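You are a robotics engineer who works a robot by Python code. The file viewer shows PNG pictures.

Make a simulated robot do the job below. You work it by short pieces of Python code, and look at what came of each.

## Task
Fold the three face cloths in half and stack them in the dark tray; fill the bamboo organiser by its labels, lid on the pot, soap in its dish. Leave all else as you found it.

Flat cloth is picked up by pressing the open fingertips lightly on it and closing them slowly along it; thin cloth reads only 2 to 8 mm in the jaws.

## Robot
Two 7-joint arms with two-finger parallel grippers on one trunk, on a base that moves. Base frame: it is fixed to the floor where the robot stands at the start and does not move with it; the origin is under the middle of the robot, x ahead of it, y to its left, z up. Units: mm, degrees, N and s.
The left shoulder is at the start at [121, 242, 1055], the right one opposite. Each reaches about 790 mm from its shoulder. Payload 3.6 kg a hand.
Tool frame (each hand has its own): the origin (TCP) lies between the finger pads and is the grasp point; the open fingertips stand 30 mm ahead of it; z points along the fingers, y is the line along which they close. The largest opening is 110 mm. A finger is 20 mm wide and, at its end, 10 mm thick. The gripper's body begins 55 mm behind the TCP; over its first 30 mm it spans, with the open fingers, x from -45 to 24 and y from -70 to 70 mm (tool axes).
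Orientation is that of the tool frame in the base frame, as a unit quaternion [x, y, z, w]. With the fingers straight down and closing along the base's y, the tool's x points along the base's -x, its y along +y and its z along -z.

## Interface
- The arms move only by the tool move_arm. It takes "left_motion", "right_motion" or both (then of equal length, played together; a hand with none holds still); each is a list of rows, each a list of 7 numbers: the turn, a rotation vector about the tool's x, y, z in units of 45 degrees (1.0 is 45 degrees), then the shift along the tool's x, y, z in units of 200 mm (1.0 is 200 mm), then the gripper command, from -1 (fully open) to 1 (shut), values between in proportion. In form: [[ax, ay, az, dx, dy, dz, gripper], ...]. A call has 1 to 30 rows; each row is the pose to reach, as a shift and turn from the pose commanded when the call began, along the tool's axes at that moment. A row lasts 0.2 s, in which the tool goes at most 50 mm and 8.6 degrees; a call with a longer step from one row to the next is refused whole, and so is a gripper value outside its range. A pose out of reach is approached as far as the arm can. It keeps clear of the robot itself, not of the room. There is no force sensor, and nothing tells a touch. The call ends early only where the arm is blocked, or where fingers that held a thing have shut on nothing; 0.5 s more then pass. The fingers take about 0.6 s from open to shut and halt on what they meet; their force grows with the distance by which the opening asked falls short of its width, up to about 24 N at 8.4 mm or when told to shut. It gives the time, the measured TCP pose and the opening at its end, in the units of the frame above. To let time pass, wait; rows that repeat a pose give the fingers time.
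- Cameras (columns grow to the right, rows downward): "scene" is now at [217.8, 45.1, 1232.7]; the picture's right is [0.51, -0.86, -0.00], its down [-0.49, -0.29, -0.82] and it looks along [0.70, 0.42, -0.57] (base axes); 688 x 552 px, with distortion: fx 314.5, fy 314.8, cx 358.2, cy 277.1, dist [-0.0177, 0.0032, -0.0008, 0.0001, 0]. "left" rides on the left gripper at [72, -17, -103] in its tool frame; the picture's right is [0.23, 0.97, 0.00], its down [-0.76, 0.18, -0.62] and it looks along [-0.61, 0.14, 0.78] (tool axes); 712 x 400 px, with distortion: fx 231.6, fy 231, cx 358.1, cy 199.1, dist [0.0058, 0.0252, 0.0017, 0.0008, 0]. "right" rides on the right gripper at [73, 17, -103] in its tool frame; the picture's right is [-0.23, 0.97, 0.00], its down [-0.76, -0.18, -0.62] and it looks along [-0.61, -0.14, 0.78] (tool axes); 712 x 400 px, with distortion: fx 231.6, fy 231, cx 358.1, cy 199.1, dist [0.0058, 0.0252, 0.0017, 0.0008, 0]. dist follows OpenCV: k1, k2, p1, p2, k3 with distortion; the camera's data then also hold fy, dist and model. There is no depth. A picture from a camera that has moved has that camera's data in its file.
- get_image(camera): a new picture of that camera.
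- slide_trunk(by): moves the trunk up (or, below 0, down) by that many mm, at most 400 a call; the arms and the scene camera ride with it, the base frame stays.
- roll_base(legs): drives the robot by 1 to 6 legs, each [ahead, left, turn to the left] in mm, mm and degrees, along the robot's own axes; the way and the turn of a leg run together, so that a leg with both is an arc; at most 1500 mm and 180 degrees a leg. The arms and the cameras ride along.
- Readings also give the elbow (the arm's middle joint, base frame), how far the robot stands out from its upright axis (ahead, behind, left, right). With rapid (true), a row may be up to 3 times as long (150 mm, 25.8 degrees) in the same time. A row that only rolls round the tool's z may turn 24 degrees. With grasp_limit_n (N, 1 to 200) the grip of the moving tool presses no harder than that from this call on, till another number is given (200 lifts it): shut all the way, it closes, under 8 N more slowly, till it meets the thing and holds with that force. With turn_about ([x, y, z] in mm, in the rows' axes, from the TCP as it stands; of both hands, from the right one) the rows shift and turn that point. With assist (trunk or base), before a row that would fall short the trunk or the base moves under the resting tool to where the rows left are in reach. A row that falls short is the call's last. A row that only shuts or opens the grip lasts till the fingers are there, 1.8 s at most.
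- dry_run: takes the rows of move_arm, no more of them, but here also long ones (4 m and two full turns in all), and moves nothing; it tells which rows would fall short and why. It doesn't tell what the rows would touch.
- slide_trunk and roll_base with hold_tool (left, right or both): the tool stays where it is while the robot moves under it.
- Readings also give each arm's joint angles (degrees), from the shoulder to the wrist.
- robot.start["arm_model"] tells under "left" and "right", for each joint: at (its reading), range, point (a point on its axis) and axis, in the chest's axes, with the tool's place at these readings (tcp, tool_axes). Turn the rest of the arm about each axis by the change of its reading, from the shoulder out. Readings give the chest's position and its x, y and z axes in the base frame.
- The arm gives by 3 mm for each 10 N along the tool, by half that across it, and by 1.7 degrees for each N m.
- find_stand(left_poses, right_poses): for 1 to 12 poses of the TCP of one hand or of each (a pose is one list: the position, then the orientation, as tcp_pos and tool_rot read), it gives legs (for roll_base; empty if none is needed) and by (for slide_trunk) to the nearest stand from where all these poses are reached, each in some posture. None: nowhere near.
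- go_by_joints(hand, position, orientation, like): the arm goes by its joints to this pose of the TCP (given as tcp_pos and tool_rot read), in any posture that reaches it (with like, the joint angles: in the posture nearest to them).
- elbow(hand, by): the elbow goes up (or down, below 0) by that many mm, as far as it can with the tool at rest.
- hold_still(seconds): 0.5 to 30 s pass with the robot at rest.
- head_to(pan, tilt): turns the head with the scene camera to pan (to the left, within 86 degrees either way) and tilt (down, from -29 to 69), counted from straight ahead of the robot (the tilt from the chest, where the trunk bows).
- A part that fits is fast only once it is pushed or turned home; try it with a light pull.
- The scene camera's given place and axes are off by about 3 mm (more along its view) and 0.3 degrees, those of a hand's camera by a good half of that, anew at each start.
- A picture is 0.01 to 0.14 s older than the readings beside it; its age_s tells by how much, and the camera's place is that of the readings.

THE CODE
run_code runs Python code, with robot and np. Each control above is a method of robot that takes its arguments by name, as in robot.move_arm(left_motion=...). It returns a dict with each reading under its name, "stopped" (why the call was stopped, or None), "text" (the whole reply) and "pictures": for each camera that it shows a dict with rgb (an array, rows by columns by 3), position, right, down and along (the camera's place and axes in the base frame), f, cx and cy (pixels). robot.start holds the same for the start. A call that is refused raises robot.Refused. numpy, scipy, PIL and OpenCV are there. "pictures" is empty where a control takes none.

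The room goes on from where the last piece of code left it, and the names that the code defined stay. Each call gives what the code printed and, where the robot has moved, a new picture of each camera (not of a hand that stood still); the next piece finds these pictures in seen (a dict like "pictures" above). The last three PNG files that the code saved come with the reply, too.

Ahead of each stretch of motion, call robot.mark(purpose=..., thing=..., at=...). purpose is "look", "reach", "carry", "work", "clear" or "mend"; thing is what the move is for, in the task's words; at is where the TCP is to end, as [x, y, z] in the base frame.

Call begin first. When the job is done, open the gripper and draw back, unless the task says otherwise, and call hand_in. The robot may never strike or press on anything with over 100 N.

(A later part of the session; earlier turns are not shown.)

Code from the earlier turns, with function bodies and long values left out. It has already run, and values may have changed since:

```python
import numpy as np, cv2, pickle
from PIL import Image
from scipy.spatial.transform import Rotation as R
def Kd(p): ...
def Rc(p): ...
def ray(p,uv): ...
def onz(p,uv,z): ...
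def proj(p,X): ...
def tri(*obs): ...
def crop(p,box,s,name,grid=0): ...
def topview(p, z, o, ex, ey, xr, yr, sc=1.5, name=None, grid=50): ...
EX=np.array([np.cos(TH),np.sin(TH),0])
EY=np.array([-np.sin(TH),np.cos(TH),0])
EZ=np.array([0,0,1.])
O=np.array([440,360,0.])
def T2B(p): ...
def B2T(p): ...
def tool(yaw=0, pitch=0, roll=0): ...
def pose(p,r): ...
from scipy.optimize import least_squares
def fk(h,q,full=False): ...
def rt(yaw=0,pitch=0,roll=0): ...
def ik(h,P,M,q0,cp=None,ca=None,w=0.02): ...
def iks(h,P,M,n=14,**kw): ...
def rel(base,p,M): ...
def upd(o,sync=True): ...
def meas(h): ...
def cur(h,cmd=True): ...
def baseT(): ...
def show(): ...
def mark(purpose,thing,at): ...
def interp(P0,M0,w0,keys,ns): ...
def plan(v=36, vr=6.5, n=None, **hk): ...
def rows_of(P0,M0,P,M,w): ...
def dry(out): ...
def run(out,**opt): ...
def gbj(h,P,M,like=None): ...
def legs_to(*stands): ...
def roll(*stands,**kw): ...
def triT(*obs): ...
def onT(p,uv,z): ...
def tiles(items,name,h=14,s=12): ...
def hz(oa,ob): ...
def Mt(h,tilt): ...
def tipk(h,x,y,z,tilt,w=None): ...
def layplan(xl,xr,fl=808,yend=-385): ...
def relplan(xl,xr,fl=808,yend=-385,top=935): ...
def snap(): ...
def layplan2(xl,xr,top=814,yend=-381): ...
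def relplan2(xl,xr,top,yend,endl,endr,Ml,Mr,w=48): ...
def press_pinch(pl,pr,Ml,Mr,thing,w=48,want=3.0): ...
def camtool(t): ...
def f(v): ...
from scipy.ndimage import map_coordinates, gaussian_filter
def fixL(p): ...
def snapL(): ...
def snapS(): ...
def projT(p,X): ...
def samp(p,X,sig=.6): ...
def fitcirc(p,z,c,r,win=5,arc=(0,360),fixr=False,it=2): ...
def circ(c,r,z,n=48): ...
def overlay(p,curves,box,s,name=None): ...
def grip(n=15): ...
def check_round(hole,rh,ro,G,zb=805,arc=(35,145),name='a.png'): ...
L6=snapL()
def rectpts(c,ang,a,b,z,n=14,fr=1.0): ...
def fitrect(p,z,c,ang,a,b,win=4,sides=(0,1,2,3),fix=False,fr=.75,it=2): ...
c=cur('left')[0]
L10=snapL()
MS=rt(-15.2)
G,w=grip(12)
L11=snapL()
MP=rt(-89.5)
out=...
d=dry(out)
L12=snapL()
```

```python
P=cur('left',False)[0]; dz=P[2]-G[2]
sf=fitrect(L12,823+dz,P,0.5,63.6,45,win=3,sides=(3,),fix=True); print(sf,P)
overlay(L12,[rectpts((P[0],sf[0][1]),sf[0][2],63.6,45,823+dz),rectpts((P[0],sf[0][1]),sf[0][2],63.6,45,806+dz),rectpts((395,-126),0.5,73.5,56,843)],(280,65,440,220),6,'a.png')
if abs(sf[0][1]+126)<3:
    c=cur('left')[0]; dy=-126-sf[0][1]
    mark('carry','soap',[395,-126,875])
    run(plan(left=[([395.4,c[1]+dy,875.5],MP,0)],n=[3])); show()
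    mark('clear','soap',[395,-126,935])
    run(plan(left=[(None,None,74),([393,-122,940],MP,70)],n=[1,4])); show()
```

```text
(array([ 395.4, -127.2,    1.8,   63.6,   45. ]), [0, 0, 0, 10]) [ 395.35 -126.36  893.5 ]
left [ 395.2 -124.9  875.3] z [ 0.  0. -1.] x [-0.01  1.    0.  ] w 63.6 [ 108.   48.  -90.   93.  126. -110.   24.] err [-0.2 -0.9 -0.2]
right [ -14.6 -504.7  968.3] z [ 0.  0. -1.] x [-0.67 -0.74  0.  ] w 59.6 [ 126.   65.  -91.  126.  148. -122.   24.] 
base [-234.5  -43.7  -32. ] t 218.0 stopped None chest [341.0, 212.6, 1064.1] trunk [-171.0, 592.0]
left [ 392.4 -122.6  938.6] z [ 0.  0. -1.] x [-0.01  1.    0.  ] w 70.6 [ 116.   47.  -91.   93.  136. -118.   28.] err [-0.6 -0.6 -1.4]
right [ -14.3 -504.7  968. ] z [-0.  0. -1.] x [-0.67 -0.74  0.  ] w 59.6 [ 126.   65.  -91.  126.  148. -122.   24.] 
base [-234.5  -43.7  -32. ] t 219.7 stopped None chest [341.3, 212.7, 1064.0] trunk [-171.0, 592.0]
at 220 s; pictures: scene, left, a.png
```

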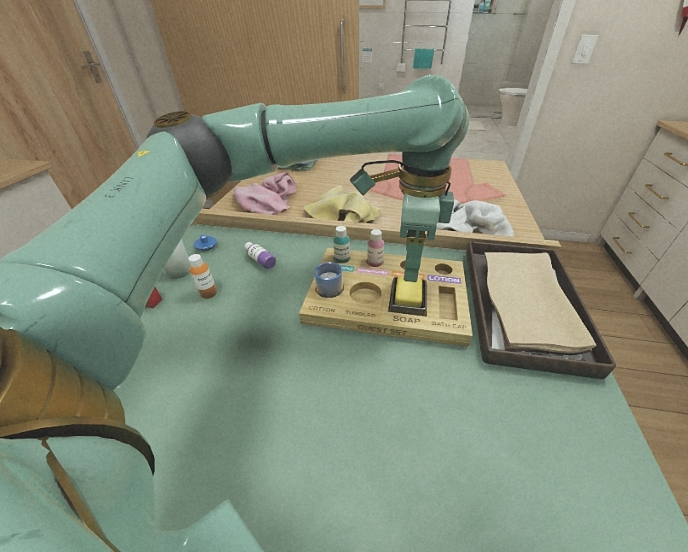

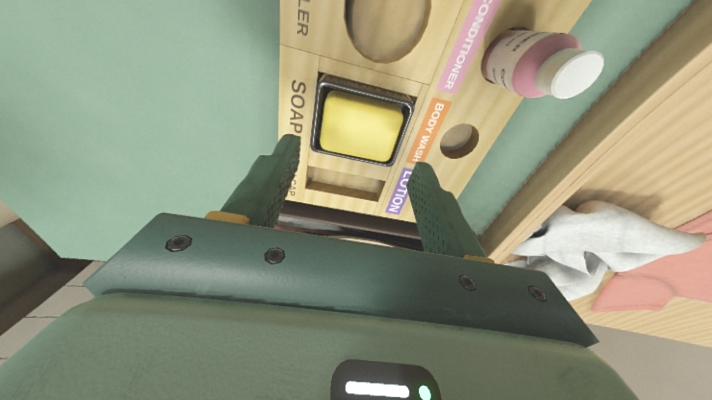

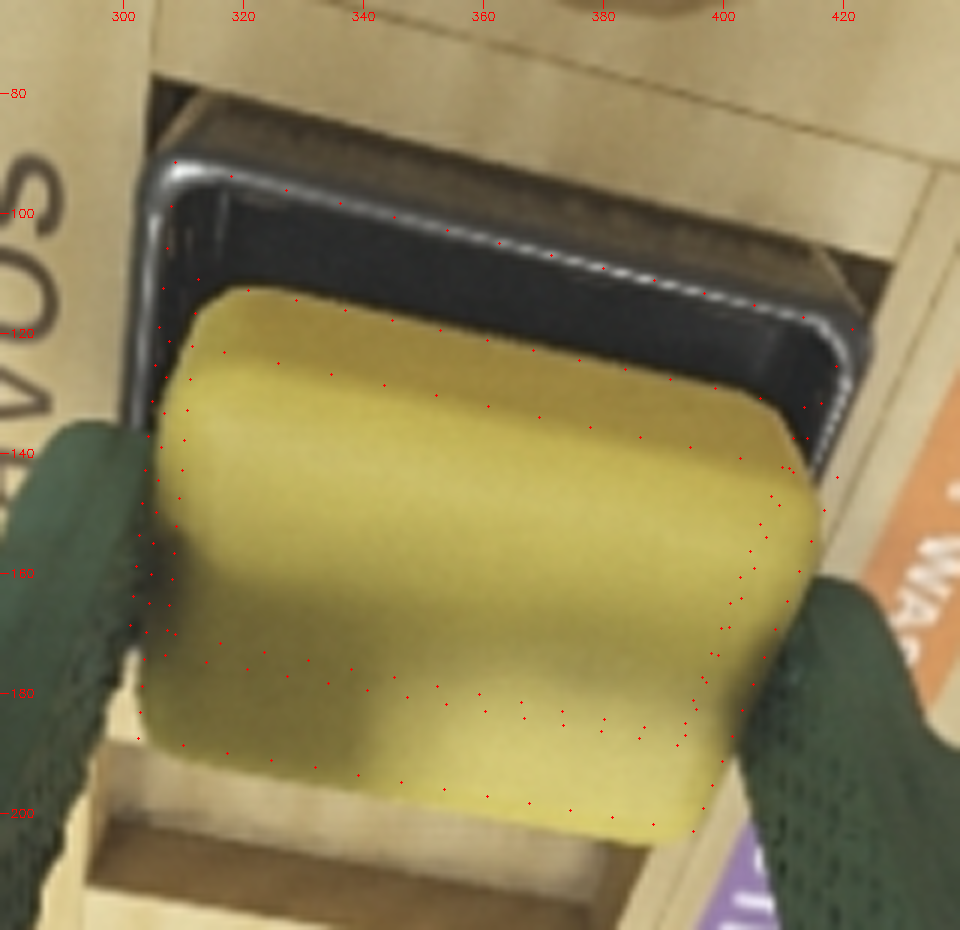

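```python
AL=np.radians(62); ca,sa=np.cos(AL),np.sin(AL)
def az(a): return np.array([np.cos(np.radians(a)),np.sin(np.radians(a)),0])
def frame(x,z): return np.stack([x,np.cross(z,x),z],1)
u=az(56.7); Mpick=frame(u*sa-EZ*ca,-u*ca-EZ*sa)
def Mplace(b): h=az(b); return frame(EZ*sa+h*ca,h*sa-EZ*ca)
def slerp(A,B,t): return R.from_rotvec(R.from_matrix(B@A.T).as_rotvec()*t).as_matrix()@A
gp=np.array([491.9,210.6,819.3]); tp=gp-20*Mpick[:,2]
Mpl=Mplace(-22); hp=np.array([492,-191.6,892.])
def gk(p,M,w=0): return (np.array(p,float)-20*M[:,2],M,w)
Mc=cur('left')[1]
app=[([420,0,975],slerp(Mc,Mpick,.3),64),([490,180,960],slerp(Mc,Mpick,.8),60),(tp-55*Mpick[:,2],Mpick,60)]
car=[gk(gp+[0,0,60],Mpick),gk([450,140,950],slerp(Mpick,Mpl,.22)),gk([415,0,985],slerp(Mpick,Mpl,.6)),gk([455,-150,945],slerp(Mpick,Mpl,.95)),gk(hp,Mpl)]
o1=plan(left=app+[(tp,Mpick,60)]); dry(o1)
o2=plan(left=app+[(tp,Mpick,60)]+car+[gk(hp-[0,0,28],Mpl)]); dry(o2)
def lyingpts(b,u):
    v=np.cross(EZ,u); a=np.linspace(0,2*np.pi,36); out=[]
    for s_,r in((1,15.3),(58,15.6),(87,10.5)): out.append(b+u*s_+r*(np.outer(np.cos(a),v)+np.outer(np.sin(a),EZ)))
    return out
b0=np.array([465.5,170.5,818.9])
a=overlay(L11,lyingpts(b0,u),(220,130,420,260),5); b_=overlay(snapS(),lyingpts(b0,u),(230,232,290,271),1000/60)
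Image.fromarray(np.concatenate([a,b_],0)).save('a.png')
```

```text
dry 15 rows: every row is in reach
dry 39 rows: every row is in reach
at 220 s; pictures: scene, a.png
```

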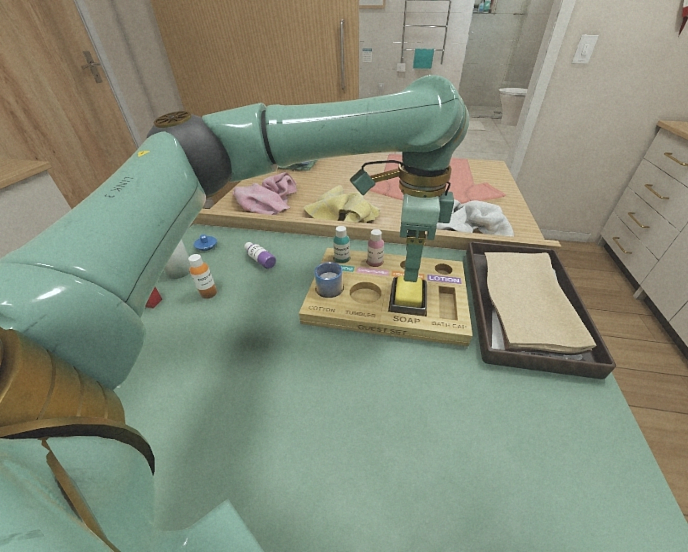

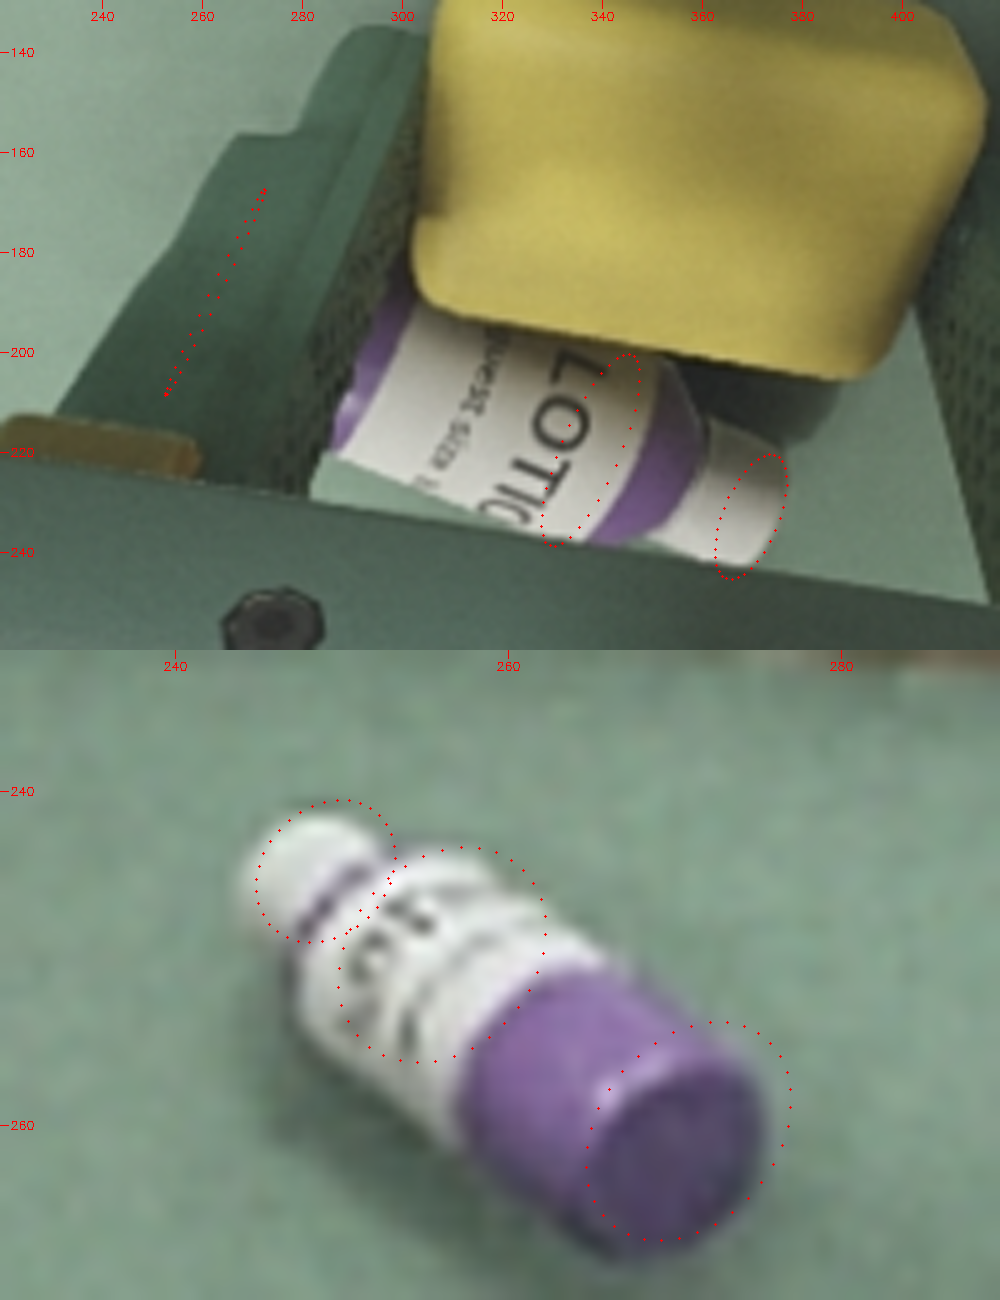

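```python
mark('mend','lotion bottle',tp)
out=plan(left=app,v=32); run(out); show()
L13=snapL()
overlay(L13,lyingpts(b0,u),(280,90,440,240),6,'a.png');
```

```text
left [510.3 240.  885.3] z [-0.26 -0.39 -0.88] x [ 0.48  0.74 -0.47] w 61.6 [ 103.   58.  -72.   11.  153. -146.  -77.] err [-0.9  0.  -0.2]
right [ -14.1 -504.6  968.2] z [-0.  0. -1.] x [-0.67 -0.74  0.  ] w 59.6 [ 126.   65.  -91.  126.  148. -122.   24.] 
base [-234.5  -43.7  -31.9] t 223.4 stopped None chest [341.7, 212.7, 1063.6] trunk [-171.0, 592.0]
at 223 s; pictures: scene, left, a.png
```

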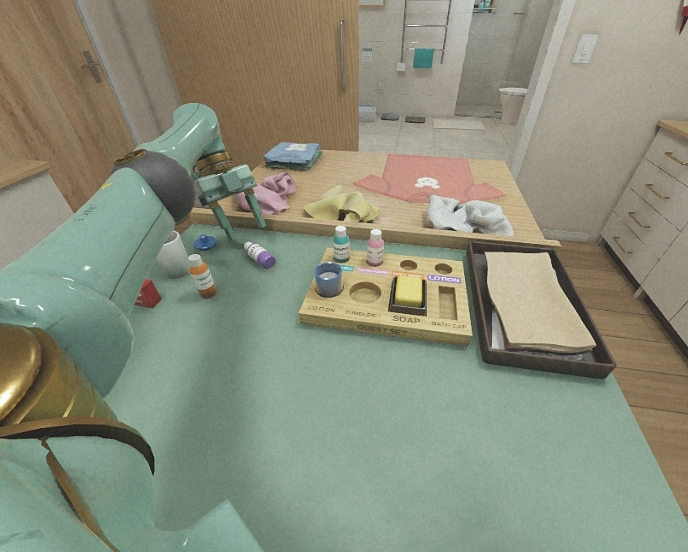

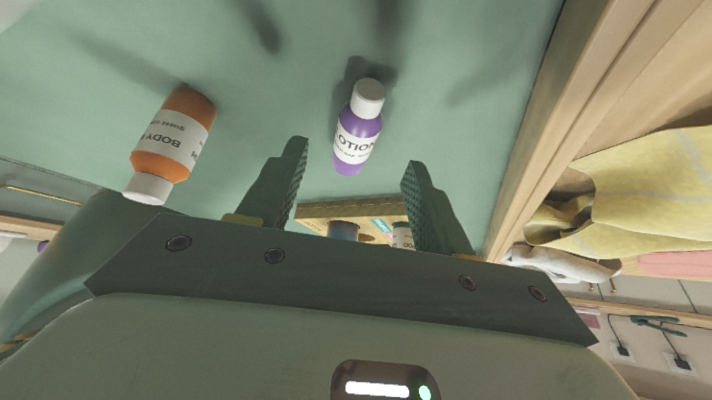

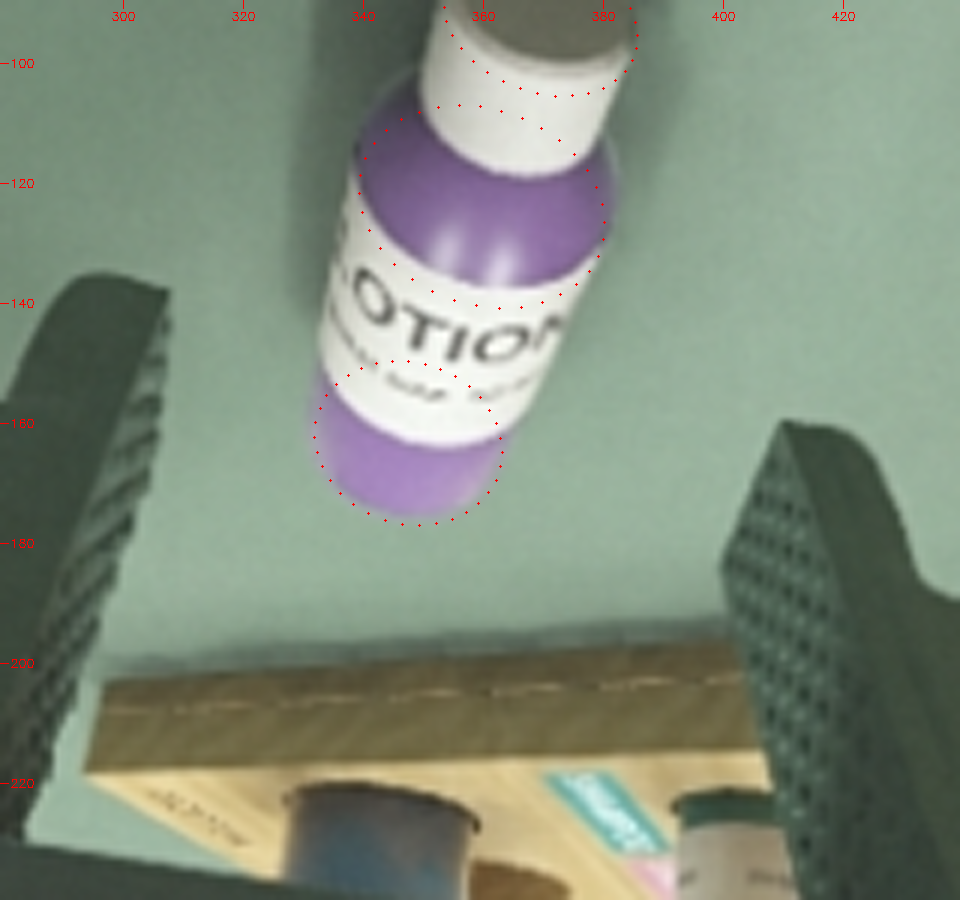

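```python
def fitmodel(p,gen,x0,win=5,it=3,prior=1e-2):
    # gen(x) -> list of 3D polylines (table frame); fits x to the picture's edges
    im=gaussian_filter(p['rgb'].astype(float),(.6,.6,0)); x=np.array(x0,float)
    for k in range(it):
        U=[projT(p,c) for c in gen(x)]; N=[]
        for uv in U:
            t=np.gradient(uv,axis=0); t/=np.linalg.norm(t,axis=1,keepdims=True); N.append(np.c_[-t[:,1],t[:,0]])
        U=np.concatenate(U);N=np.concatenate(N); ds=np.arange(-win,win+.01,.25); Q_=U[:,None]+ds[None,:,None]*N[:,None]
        V=np.stack([map_coordinates(im[...,c],[Q_[...,1],Q_[...,0]],order=1) for c in range(3)],2)
        Gd=np.linalg.norm(V[:,4:]-V[:,:-4],axis=2); j=Gd.argmax(1); ok=(j>0)&(j<Gd.shape[1]-1); E=U+ds[j+2][:,None]*N
        f=lambda y:np.r_[(((np.concatenate([projT(p,c) for c in gen(y)])-E)*N).sum(1))[ok],(y-np.array(x0))*prior]
        r_=least_squares(f,x,loss='cauchy',f_scale=.5,diff_step=None,x_scale=1.); x=r_.x; win=max(2.,win*.6)
    return x.round(2),int((np.abs(r_.fun[:-len(x)])<.7).sum()),len(U)
def bottle_curves(p,b,u,L=87,cap=True,bot=True,s0=6,s1=54):
    cam=B2T(p['position']); d=cam-b; d=d-u*(d@u); D=np.linalg.norm(d); e1=d/D; e2=np.cross(u,e1); out=[]
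    if cap: a=np.linspace(0,2*np.pi,40,endpoint=False); out.append(b+u*(L-.5)+10.5*(np.outer(np.cos(a),e1)+np.outer(np.sin(a),e2)))
    th=np.arccos(15.6/D)
    for sg in(-1,1): out.append(b+np.outer(np.linspace(s0,s1,16),u)+15.6*(np.cos(th)*e1+sg*np.sin(th)*e2))
    if bot: a=np.linspace(-1,1,16); out.append(b+u*1.7+15.6*(np.outer(np.cos(a),e1)+np.outer(np.sin(a),e2)))
    return out
v_=np.cross(EZ,u)
gen=lambda x:bottle_curves(L13,b0+u*x[0]+v_*x[1]+EZ*x[2],az(56.7+x[3]))
x,n1,n2=fitmodel(L13,gen,[2,0,0,0],win=5); print(x,n1,n2)
overlay(L13,gen(x),(310,65,410,190),8,'a.png');
```

```text
[ 2.81  0.99  0.35 -0.39] 63 88
at 223 s; pictures: a.png
```

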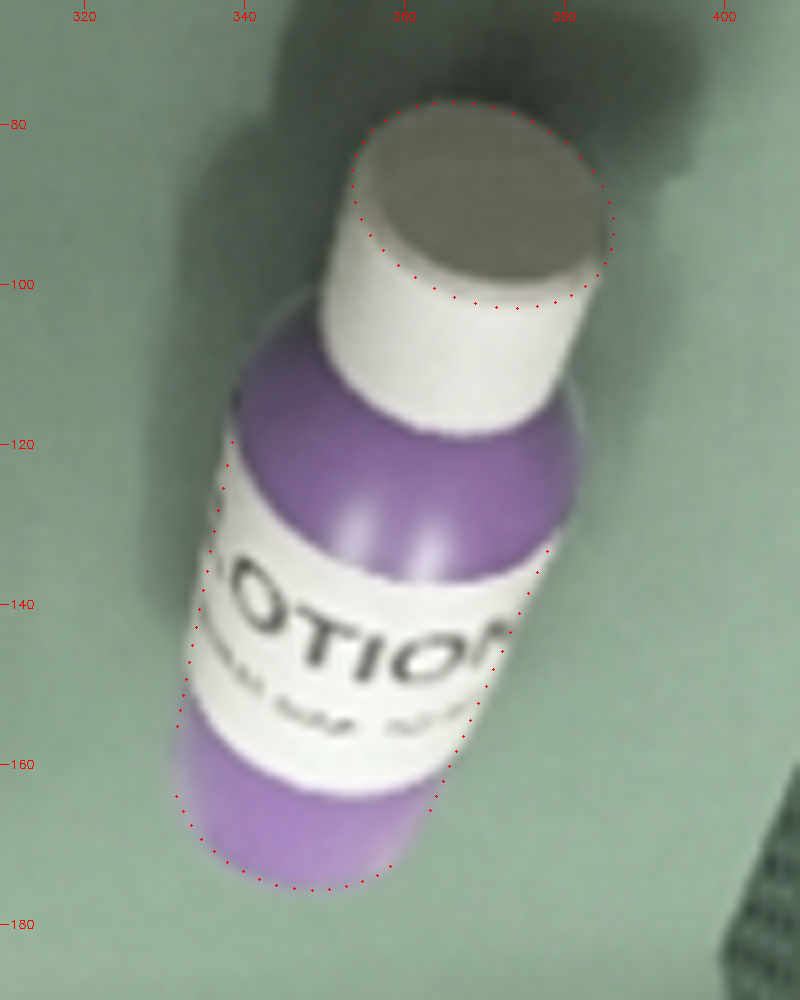

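```python
b1=b0+u*x[0]+v_*x[1]+EZ*x[2]; gp=b1+48*u; gp[2]=819.8; tp=gp-20*Mpick[:,2]+[.7,0,0]
mark('mend','lotion bottle',tp)
run(plan(left=[(tp,Mpick,58)],n=[5])); show()
G,w=grip(18); L14=snapL(); show()
gen=lambda x:bottle_curves(L14,b1+u*x[0]+v_*x[1]+EZ*x[2],az(56.7+x[3]),bot=True,s0=4,s1=30)
xx,n1,n2=fitmodel(L14,gen,[0,0,0,0],win=4,prior=.2); print(xx,n1,n2)
overlay(L14,gen(xx),(300,70,430,240),6,'a.png');
```

```text
left [497.8 220.7 836.2] z [-0.26 -0.39 -0.88] x [ 0.48  0.74 -0.47] w 58.5 [  90.   70.  -74.   38.  154. -126.  -77.] err [-0.7 -0.6 -1.3]
right [ -14.2 -504.6  968.1] z [-0.  0. -1.] x [-0.67 -0.74  0.  ] w 59.6 [ 126.   65.  -91.  126.  148. -122.   24.] 
base [-234.5  -43.7  -32. ] t 224.8 stopped None chest [341.5, 212.8, 1063.7] trunk [-171.0, 592.0]
grip 31.0
left [498.5 221.4 836.5] z [-0.26 -0.39 -0.88] x [ 0.48  0.74 -0.47] w 31.0 [  90.   69.  -74.   37.  154. -127.  -77.] err [ 0.1  0.1 -1. ]
right [ -14.2 -504.5  968.2] z [-0.  0. -1.] x [-0.67 -0.74  0.  ] w 59.6 [ 126.   65.  -91.  126.  148. -122.   24.] 
base [-234.5  -43.7  -32. ] t 226.3 stopped None chest [341.5, 212.9, 1063.7] trunk [-171.0, 592.0]
[ 0.24 -1.08 -0.57  0.11] 75 88
at 226 s; pictures: scene, left, a.png
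```

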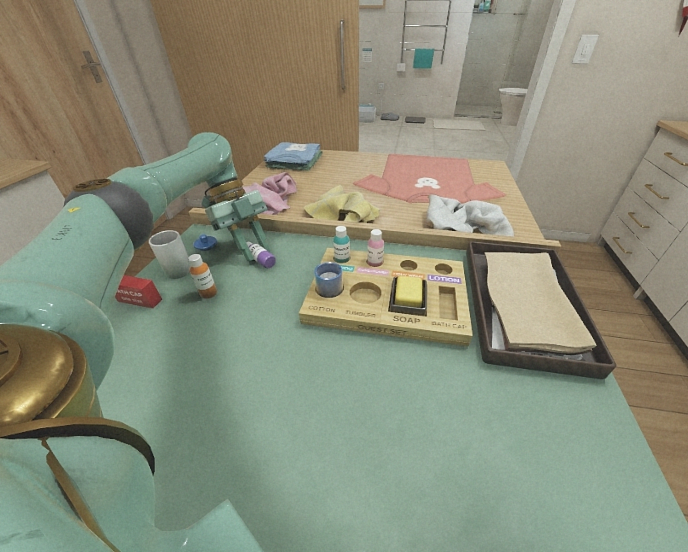

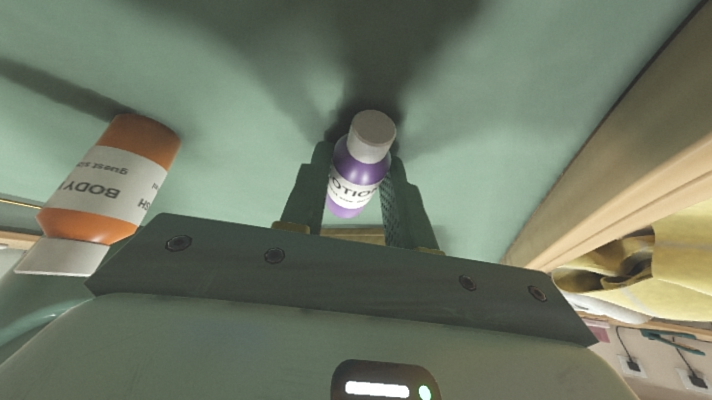

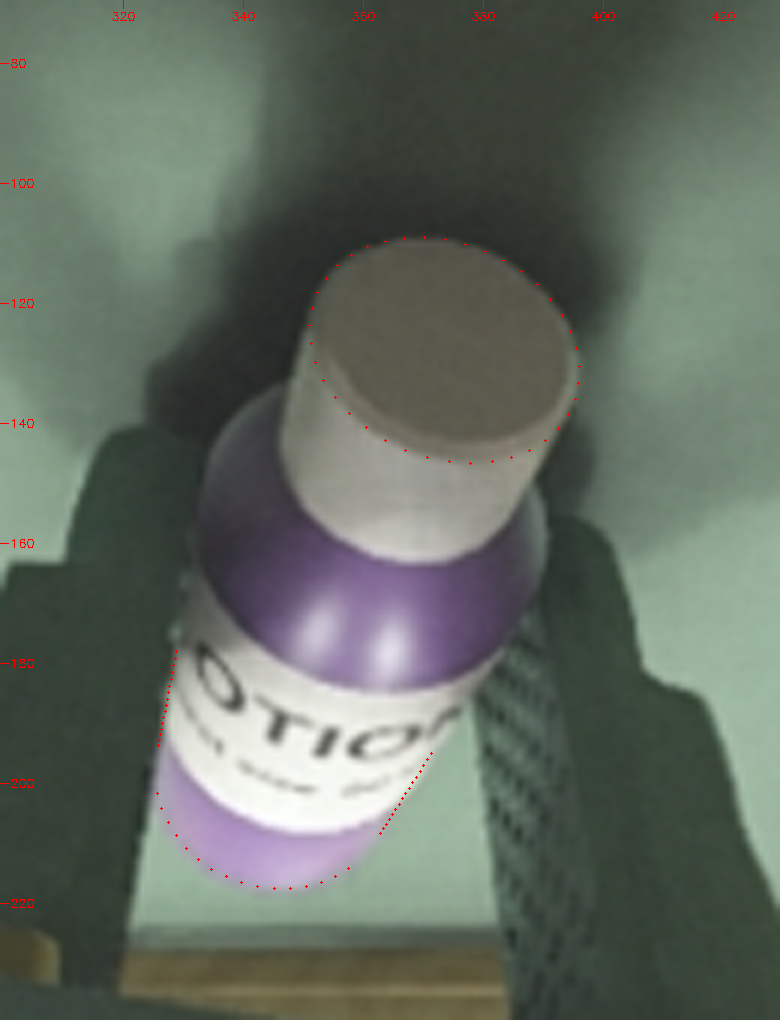

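```python
Pg,Mg=cur('left',False); b2=b1+u*xx[0]+v_*xx[1]+EZ*xx[2]
bT=Mg.T@(b2-Pg); uT=Mg.T@az(56.7+xx[3]); print(bT,uT)
def bk(p,M): return (np.array(p,float)-M@bT,M,0)
car=[gk(gp+[-8,-8,65],Mpick),gk([445,135,955],slerp(Mpick,Mpl,.22)),gk([415,0,985],slerp(Mpick,Mpl,.6)),gk([458,-155,948],slerp(Mpick,Mpl,.95)),bk([492,-191.6,847],Mpl)]
out=plan(left=car,v=32,vr=6,n=[4,None,None,None,4]); d=dry(out)
if 'every row' in d['text']:
    mark('carry','lotion bottle',car[-1][0]); run(out); show()
L15=snapL(); S15=snapS()
```

```text
[-42.59   0.41  42.69] [ 0.88 -0.   -0.47]
dry 28 rows: every row is in reach
left [ 475.3 -184.4  902.2] z [ 0.82 -0.33 -0.47] x [ 0.43 -0.18  0.88] w 30.8 [ 87.  50. -78. 110.  42. -86. -77.] err [-0.4  0.2 -2.4]
right [ -14.2 -504.7  968. ] z [-0.  0. -1.] x [-0.67 -0.74  0.  ] w 59.6 [ 125.   65.  -91.  126.  148. -122.   24.] 
base [-234.5  -43.7  -32. ] t 232.5 stopped None chest [341.4, 212.7, 1064.1] trunk [-171.0, 592.0]
at 233 s; pictures: scene, left
```

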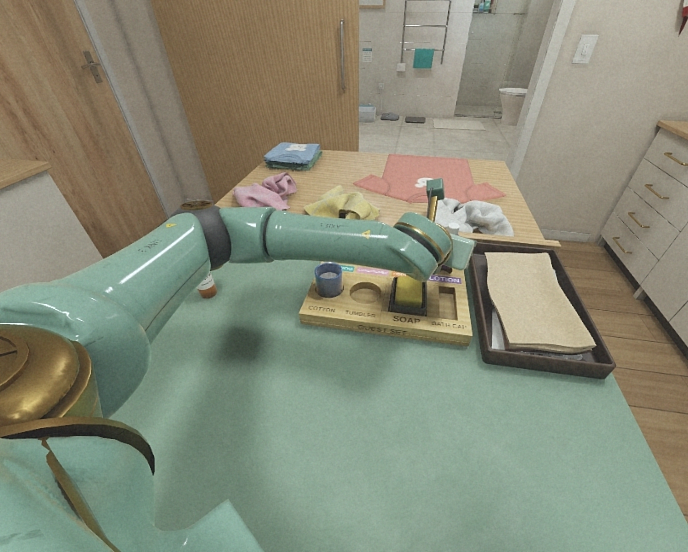

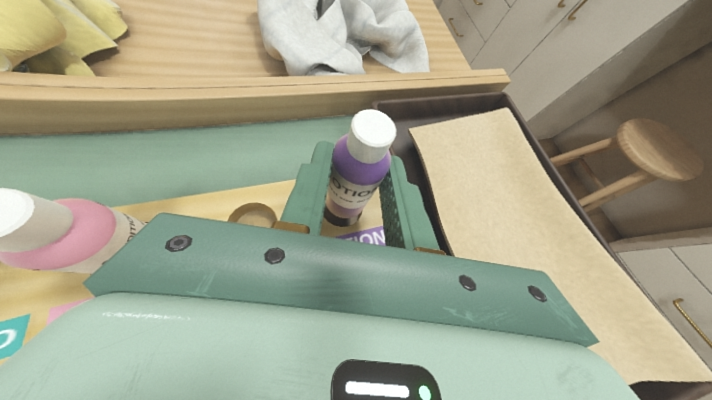

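```python
P,M=cur('left',False); bb=P+M@bT; uu=M@uT; print('bottom by model',bb,uu)
for z in(828,830,832,834,836):
    hl=fitcirc(L15,z,(492,-191.6),17.7,win=4,arc=(100,215),fixr=True); hw=fitcirc(L15,z,(491.4,-121.3),17.7,win=4,arc=(-120,60)); print(z,hl,hw,np.linalg.norm(hl[0]-hw[0]).round(1))
def gen(x):
    n=uu+np.array([x[3],x[4],0])/57.3; return bottle_curves(L15,bb+x[:3],n/np.linalg.norm(n),s0=4,s1=30)
xx2,n1,n2=fitmodel(L15,gen,[0,0,0,0,0],win=3,prior=.3); print(xx2,n1,n2,bb+xx2[:3])
hl=fitcirc(L15,832,(492,-191.6),17.7,win=4,arc=(100,215),fixr=True); hw=fitcirc(L15,832,(491.4,-121.3),17.7,win=4,arc=(-120,60))
overlay(L15,gen(xx2)+[circ(hl[0],17.7,832),circ(hw[0],hw[1],832)],(215,100,415,250),7,'a.png');
```

```text
bottom by model [ 491.72 -191.47  844.6 ] [-0.  0.  1.]
828 (array([ 493.5, -191.8]), 17.7, 67) (array([ 493.4, -120.4]), 18.0, 63) 71.4
830 (array([ 493.1, -191.4]), 17.7, 66) (array([ 492.7, -120.7]), 17.9, 62) 70.7
832 (array([ 492.6, -191.1]), 17.7, 67) (array([ 492., -121.]), 17.6, 63) 70.1
834 (array([ 492. , -190.8]), 17.7, 65) (array([ 491.3, -121.3]), 17.4, 63) 69.5
836 (array([ 491.5, -190.4]), 17.7, 63) (array([ 490.6, -121.6]), 17.3, 62) 68.8
[ 0.66 -0.62  1.1   0.1   0.05] 81 88 [ 492.38 -192.09  845.7 ]
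at 233 s; pictures: a.png
```

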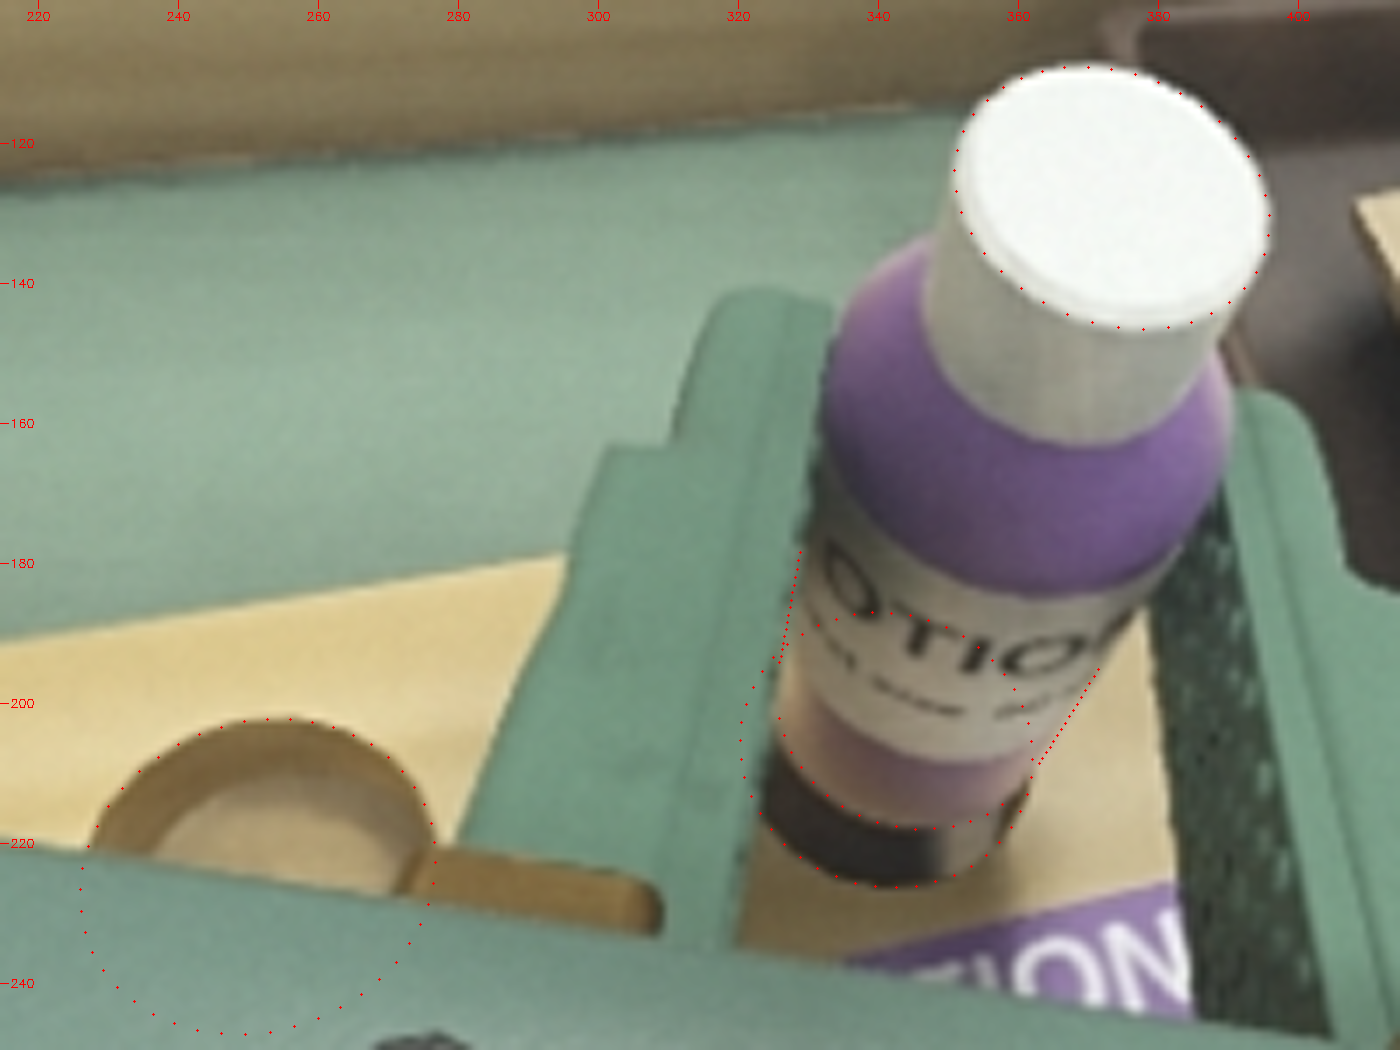

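```python
c=cur('left')[0]; t=c+[.3,.9,-30]
mark('carry','lotion bottle',t)
run(plan(left=[(t+[0,0,9],Mpl,0),(t,Mpl,0)],n=[4,2])); show()
```

```text
left [ 475.5 -183.6  873.9] z [ 0.82 -0.33 -0.47] x [ 0.43 -0.17  0.89] w 30.8 [ 84.  49. -79. 108.  37. -83. -76.] err [-0.5  0.1 -0.7]
right [ -14.4 -504.6  968.2] z [ 0.  0. -1.] x [-0.67 -0.74  0.  ] w 59.6 [ 125.   65.  -91.  126.  148. -122.   24.] 
base [-234.5  -43.7  -32. ] t 234.1 stopped None chest [341.0, 212.7, 1064.2] trunk [-171.0, 592.0]
at 234 s; pictures: scene, left
```

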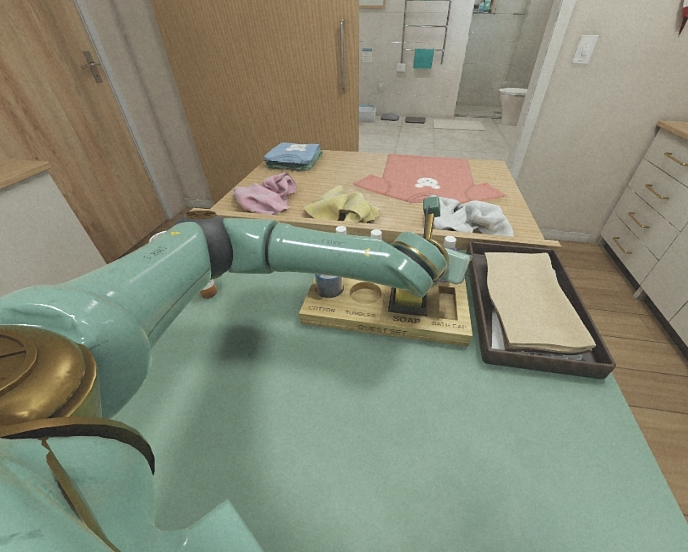

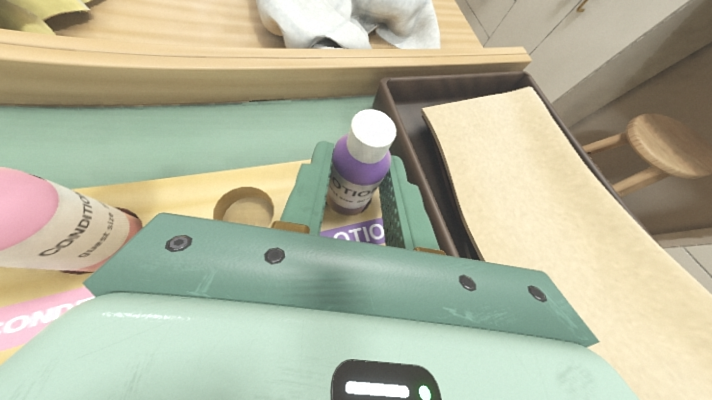

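```python
MO=rt(-135); c=cur('left')[0]
out=plan(left=[(None,None,54),(c-48*Mpl[:,2]+[0,0,12],Mpl,54),([395,-80,975],slerp(Mpl,MO,.35),54),([368,130,975],slerp(Mpl,MO,.85),54),([365.5,255,945],MO,54),([365.6,260.6,925],MO,54)],n=[1,3,None,None,None,2],v=34); d=dry(out)
if 'every row' in d['text']:
    k=4
    mark('clear','lotion bottle',out['left'][0][k-1]); run({'left':tuple(a[:k] for a in out['left'])})
    mark('reach','body wash bottle',[365,260,872]); run({'left':tuple(a[k:] for a in out['left'])}); show()
L16=snapL(); co=fitcirc(L16,890,(365,260.4),10.5,win=4); print(co)
```

```text
dry 22 rows: every row is in reach
left [365.1 260.3 923.9] z [ 0.  0. -1.] x [0.71 0.71 0.  ] w 53.9 [ 108.  106.  -80.  106.  136. -125.  -59.] err [-0.5 -0.3 -1.1]
right [ -14.4 -504.4  968.2] z [-0.  0. -1.] x [-0.67 -0.74  0.  ] w 59.6 [ 126.   65.  -91.  126.  148. -122.   25.] 
base [-234.5  -43.7  -32. ] t 239.6 stopped None chest [341.6, 212.7, 1062.6] trunk [-171.0, 592.0]
(array([364.8, 260.3]), 9.9, 52)
at 240 s; pictures: scene, left
```

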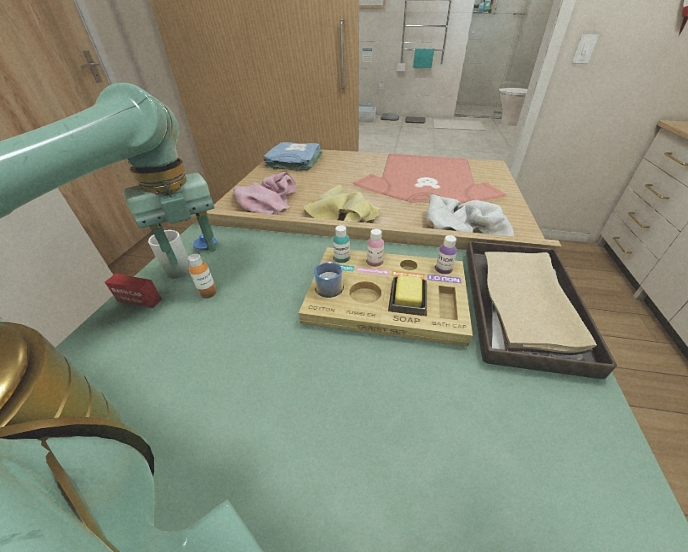

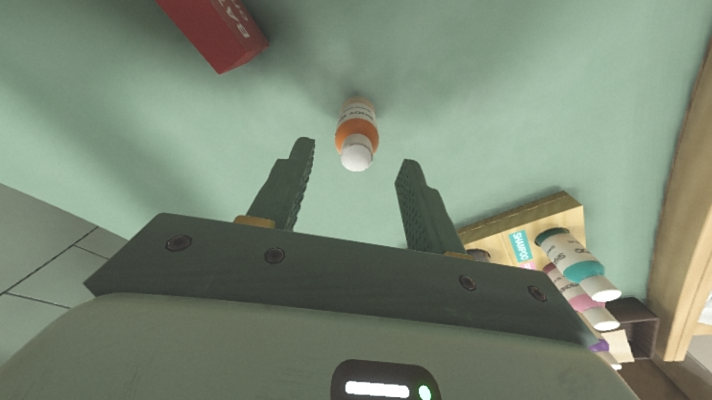

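```python
mark('reach','body wash bottle',[365,260,872])
run(plan(left=[([365.3,260.6,872.5],MO,54)],n=[4]))
G,w=grip(15)
out=plan(left=[([366,255,925],MO,0),([378,140,962],MO,0),([405,0,968],MO,0),([455,-112,948],MO,0),([491.7,-120.8,915],MO,0)],n=[3,4,4,4,4]); d=dry(out)
if 'every row' in d['text'] and w>25:
    mark('carry','body wash bottle',[491.4,-121.3,884]); run(out)
    e,q,L=check_round((491.4,-121.3),17.7,15.6,G,arc=(0,110)); print(e,q)
    if np.linalg.norm(e)<2.5 and q>50:
        c=cur('left')[0]; run(plan(left=[([c[0]+e[0],c[1]+e[1],G[2]+20],MO,0),([c[0]+e[0],c[1]+e[1],G[2]+12.8],MO,0)],n=[3,2])); show()
```

```text
grip 31.0
dry 19 rows: every row is in reach
tcp [ 491.3 -121.2  913.7] hole (array([ 491.9, -120.8]), 17.7, 72) bottom (array([ 492.5, -120. ]), 15.6, 72)
[-0.6 -0.8] 72
left [ 491.1 -121.8  884.7] z [ 0.  0. -1.] x [0.71 0.71 0.  ] w 31.0 [  97.   37.  -68.   64.  121. -127.  -34.] err [-0.  -0.2 -0.2]
right [ -14.2 -504.7  968.1] z [-0.  0. -1.] x [-0.67 -0.74 -0.  ] w 59.6 [ 126.   65.  -91.  126.  148. -122.   24.] 
base [-234.5  -43.7  -32. ] t 247.8 stopped None chest [341.4, 212.7, 1064.2] trunk [-171.0, 592.0]
at 248 s; pictures: scene, left, a.png
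```

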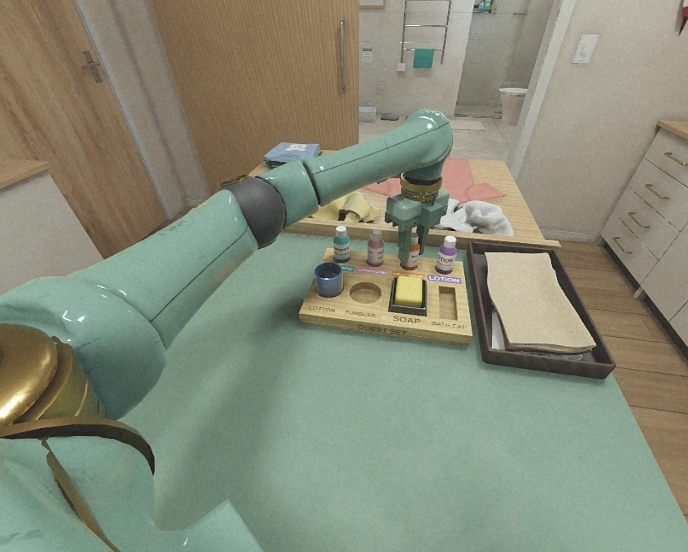

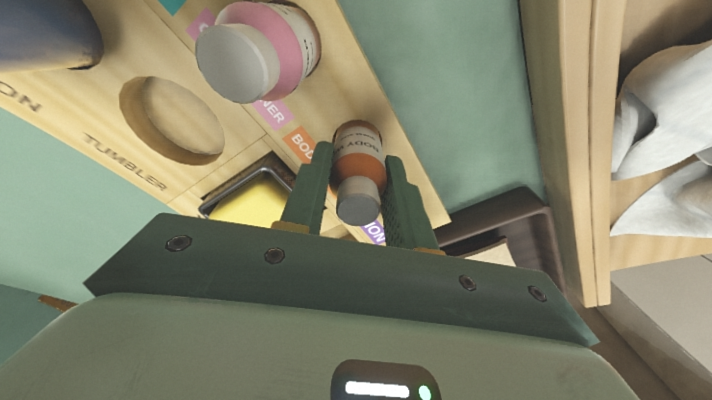

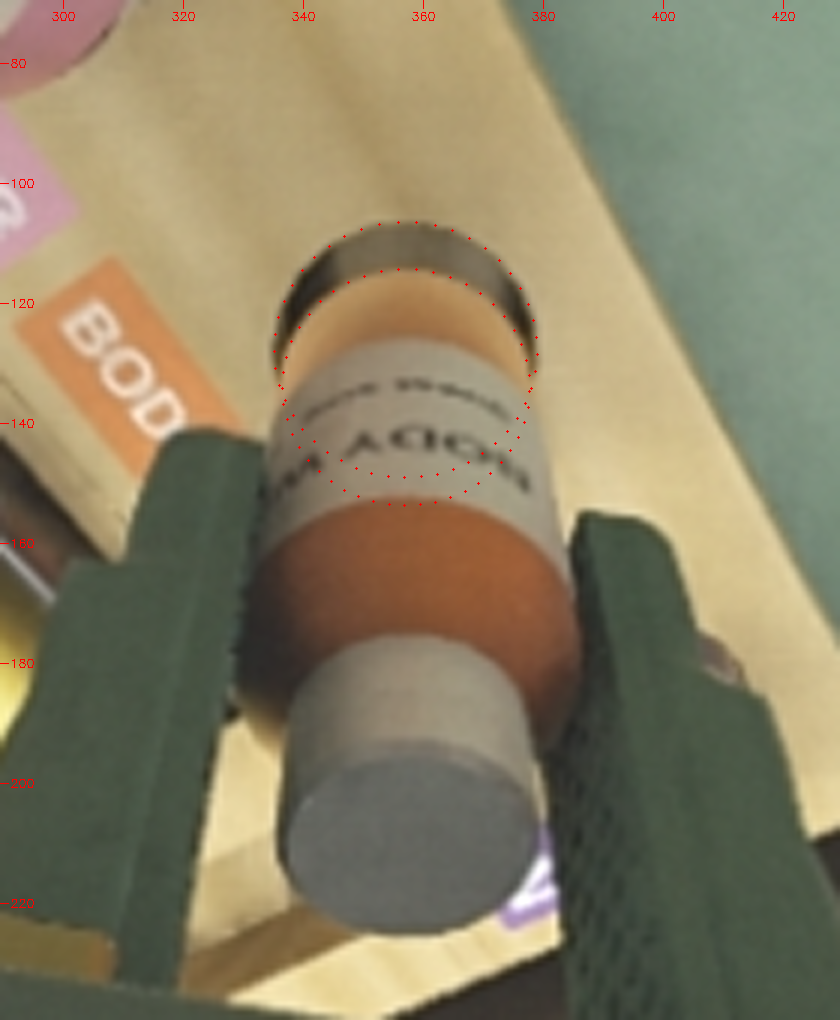

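```python
mark('clear','body wash bottle',[491,-121,950])
run(plan(left=[(None,None,48),([490,-121,950],MO,48)],n=[1,3]))
MB=rt(-92)
out=plan(left=[([440,-20,972],rt(-128),48),([350,220,965],rt(-105),48),([323,375,915],MB,48)],v=34); d=dry(out)
if 'every row' in d['text']:
    mark('reach','bath cap',[322,380,863]); run(out); show()
L17=snapL()
for z in(848,851,854): print(z,fitrect(L17,z,(322,380),88,79,26,win=5))
topview(L17,851,O,EX,EY,(260,470),(280,460),4,'a.png',20);
```

```text
dry 17 rows: every row is in reach
left [321.6 374.3 914.1] z [ 0.  0. -1.] x [0.03 1.   0.  ] w 48.2 [ 120.  120.  -87.  100.  135. -132.  -31.] err [-1.4 -0.7 -0.9]
right [ -14.5 -504.5  968.3] z [-0.  0. -1.] x [-0.67 -0.74 -0.  ] w 59.6 [ 126.   65.  -91.  126.  148. -122.   24.] 
base [-234.5  -43.7  -32. ] t 253.2 stopped None chest [341.3, 212.9, 1064.0] trunk [-171.0, 592.0]
848 (array([323. , 381.4,  88. ,  80.2,  26.5]), [11, 18, 20, 20])
851 (array([322.8, 382.6,  87.9,  78.7,  26. ]), [11, 18, 20, 20])
854 (array([322.5, 383.7,  87.9,  77.3,  25.5]), [11, 18, 20, 20])
at 253 s; pictures: scene, left, a.png
```

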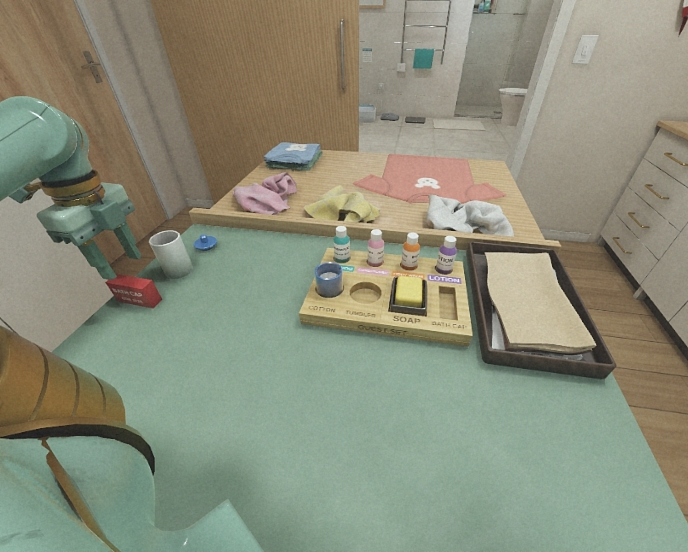

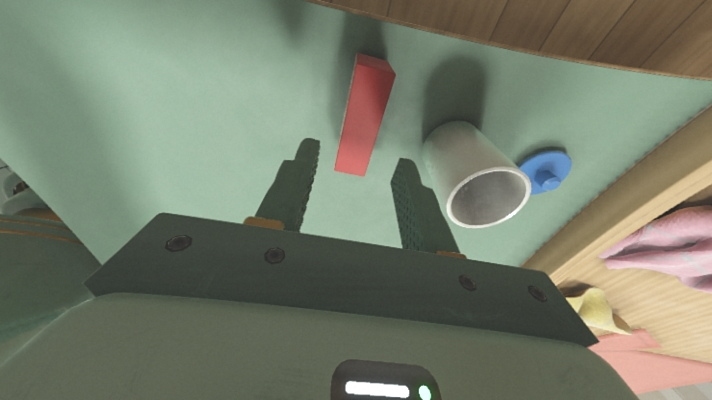

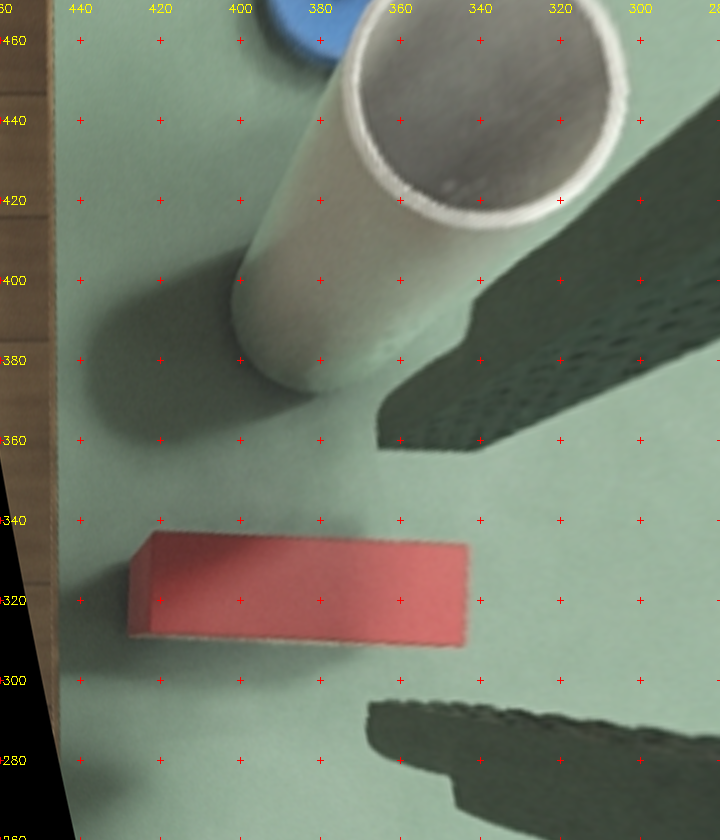

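```python
print('tumbler',[fitcirc(L17,z,(418,361),27.6,win=3) for z in(886,889)],[fitcirc(L10,z,(418,361),27.6,win=3) for z in(886,889)])
print('lid',[fitcirc(L10,z,(512,351),25,win=4) for z in(812,815,818)],[fitcirc(L17,z,(512,351),25,win=4,arc=(-60,150)) for z in(812,815,818)])
mark('reach','bath cap',[323,382,862])
run(plan(left=[([323.8,382.6,890],MB,46),([323.8,382.6,863],MB,46)],n=[2,3]))
G,w=grip(10); L18=snapL(); show()
MQ=rt(0.3)
out=plan(left=[([318,372,915],MB,0),([295,200,945],rt(-70),0),([310,0,950],rt(-35),0),([380,-170,935],rt(-6),0),([396.4,-195.6,904],MQ,0)],n=[3,5,6,6,4]); d=dry(out)
if 'every row' in d['text'] and w>20:
    mark('carry','bath cap',[396,-196,874]); run(out); show()
L19=snapL()
```

```text
tumbler [(array([417.5, 360. ]), 26.3, 42), (array([417.2, 362.5]), 25.7, 47)] [(array([418.9, 362.2]), 26.3, 38), (array([416.8, 360.5]), 26.7, 28)]
lid [(array([515.5, 354.4]), 26.0, 55), (array([513.4, 352.5]), 25.6, 58), (array([511.3, 350.8]), 25.2, 58)] [(array([509.5, 350.6]), 25.3, 18), (array([513.3, 355.7]), 25.8, 47), (array([516. , 352.8]), 21.0, 23)]
grip 25.3
left [322.9 381.9 862.9] z [ 0.  0. -1.] x [0.04 1.   0.  ] w 25.3 [ 126.  121.  -98.   99.  125. -125.  -39.] err [-0.9 -0.7 -0.1]
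right [ -14.6 -504.7  968.2] z [ 0.  0. -1.] x [-0.67 -0.74  0.  ] w 59.6 [ 126.   65.  -91.  126.  148. -122.   25.] 
base [-234.5  -43.7  -32. ] t 256.1 stopped None chest [341.5, 212.2, 1062.8] trunk [-171.0, 592.0]
dry 24 rows: every row is in reach
left [ 396.1 -195.7  902.4] z [ 0. -0. -1.] x [-1. -0. -0.] w 25.1 [  99.   33.  -70.   81.  128. -131.  126.] err [-0.3 -0.1 -1.6]
right [ -14.4 -504.8  968.1] z [-0.  0. -1.] x [-0.67 -0.74 -0.  ] w 59.6 [ 126.   65.  -91.  126.  148. -122.   24.] 
base [-234.5  -43.7  -32. ] t 261.4 stopped None chest [341.6, 212.3, 1063.0] trunk [-171.0, 592.0]
at 261 s; pictures: scene, left
```

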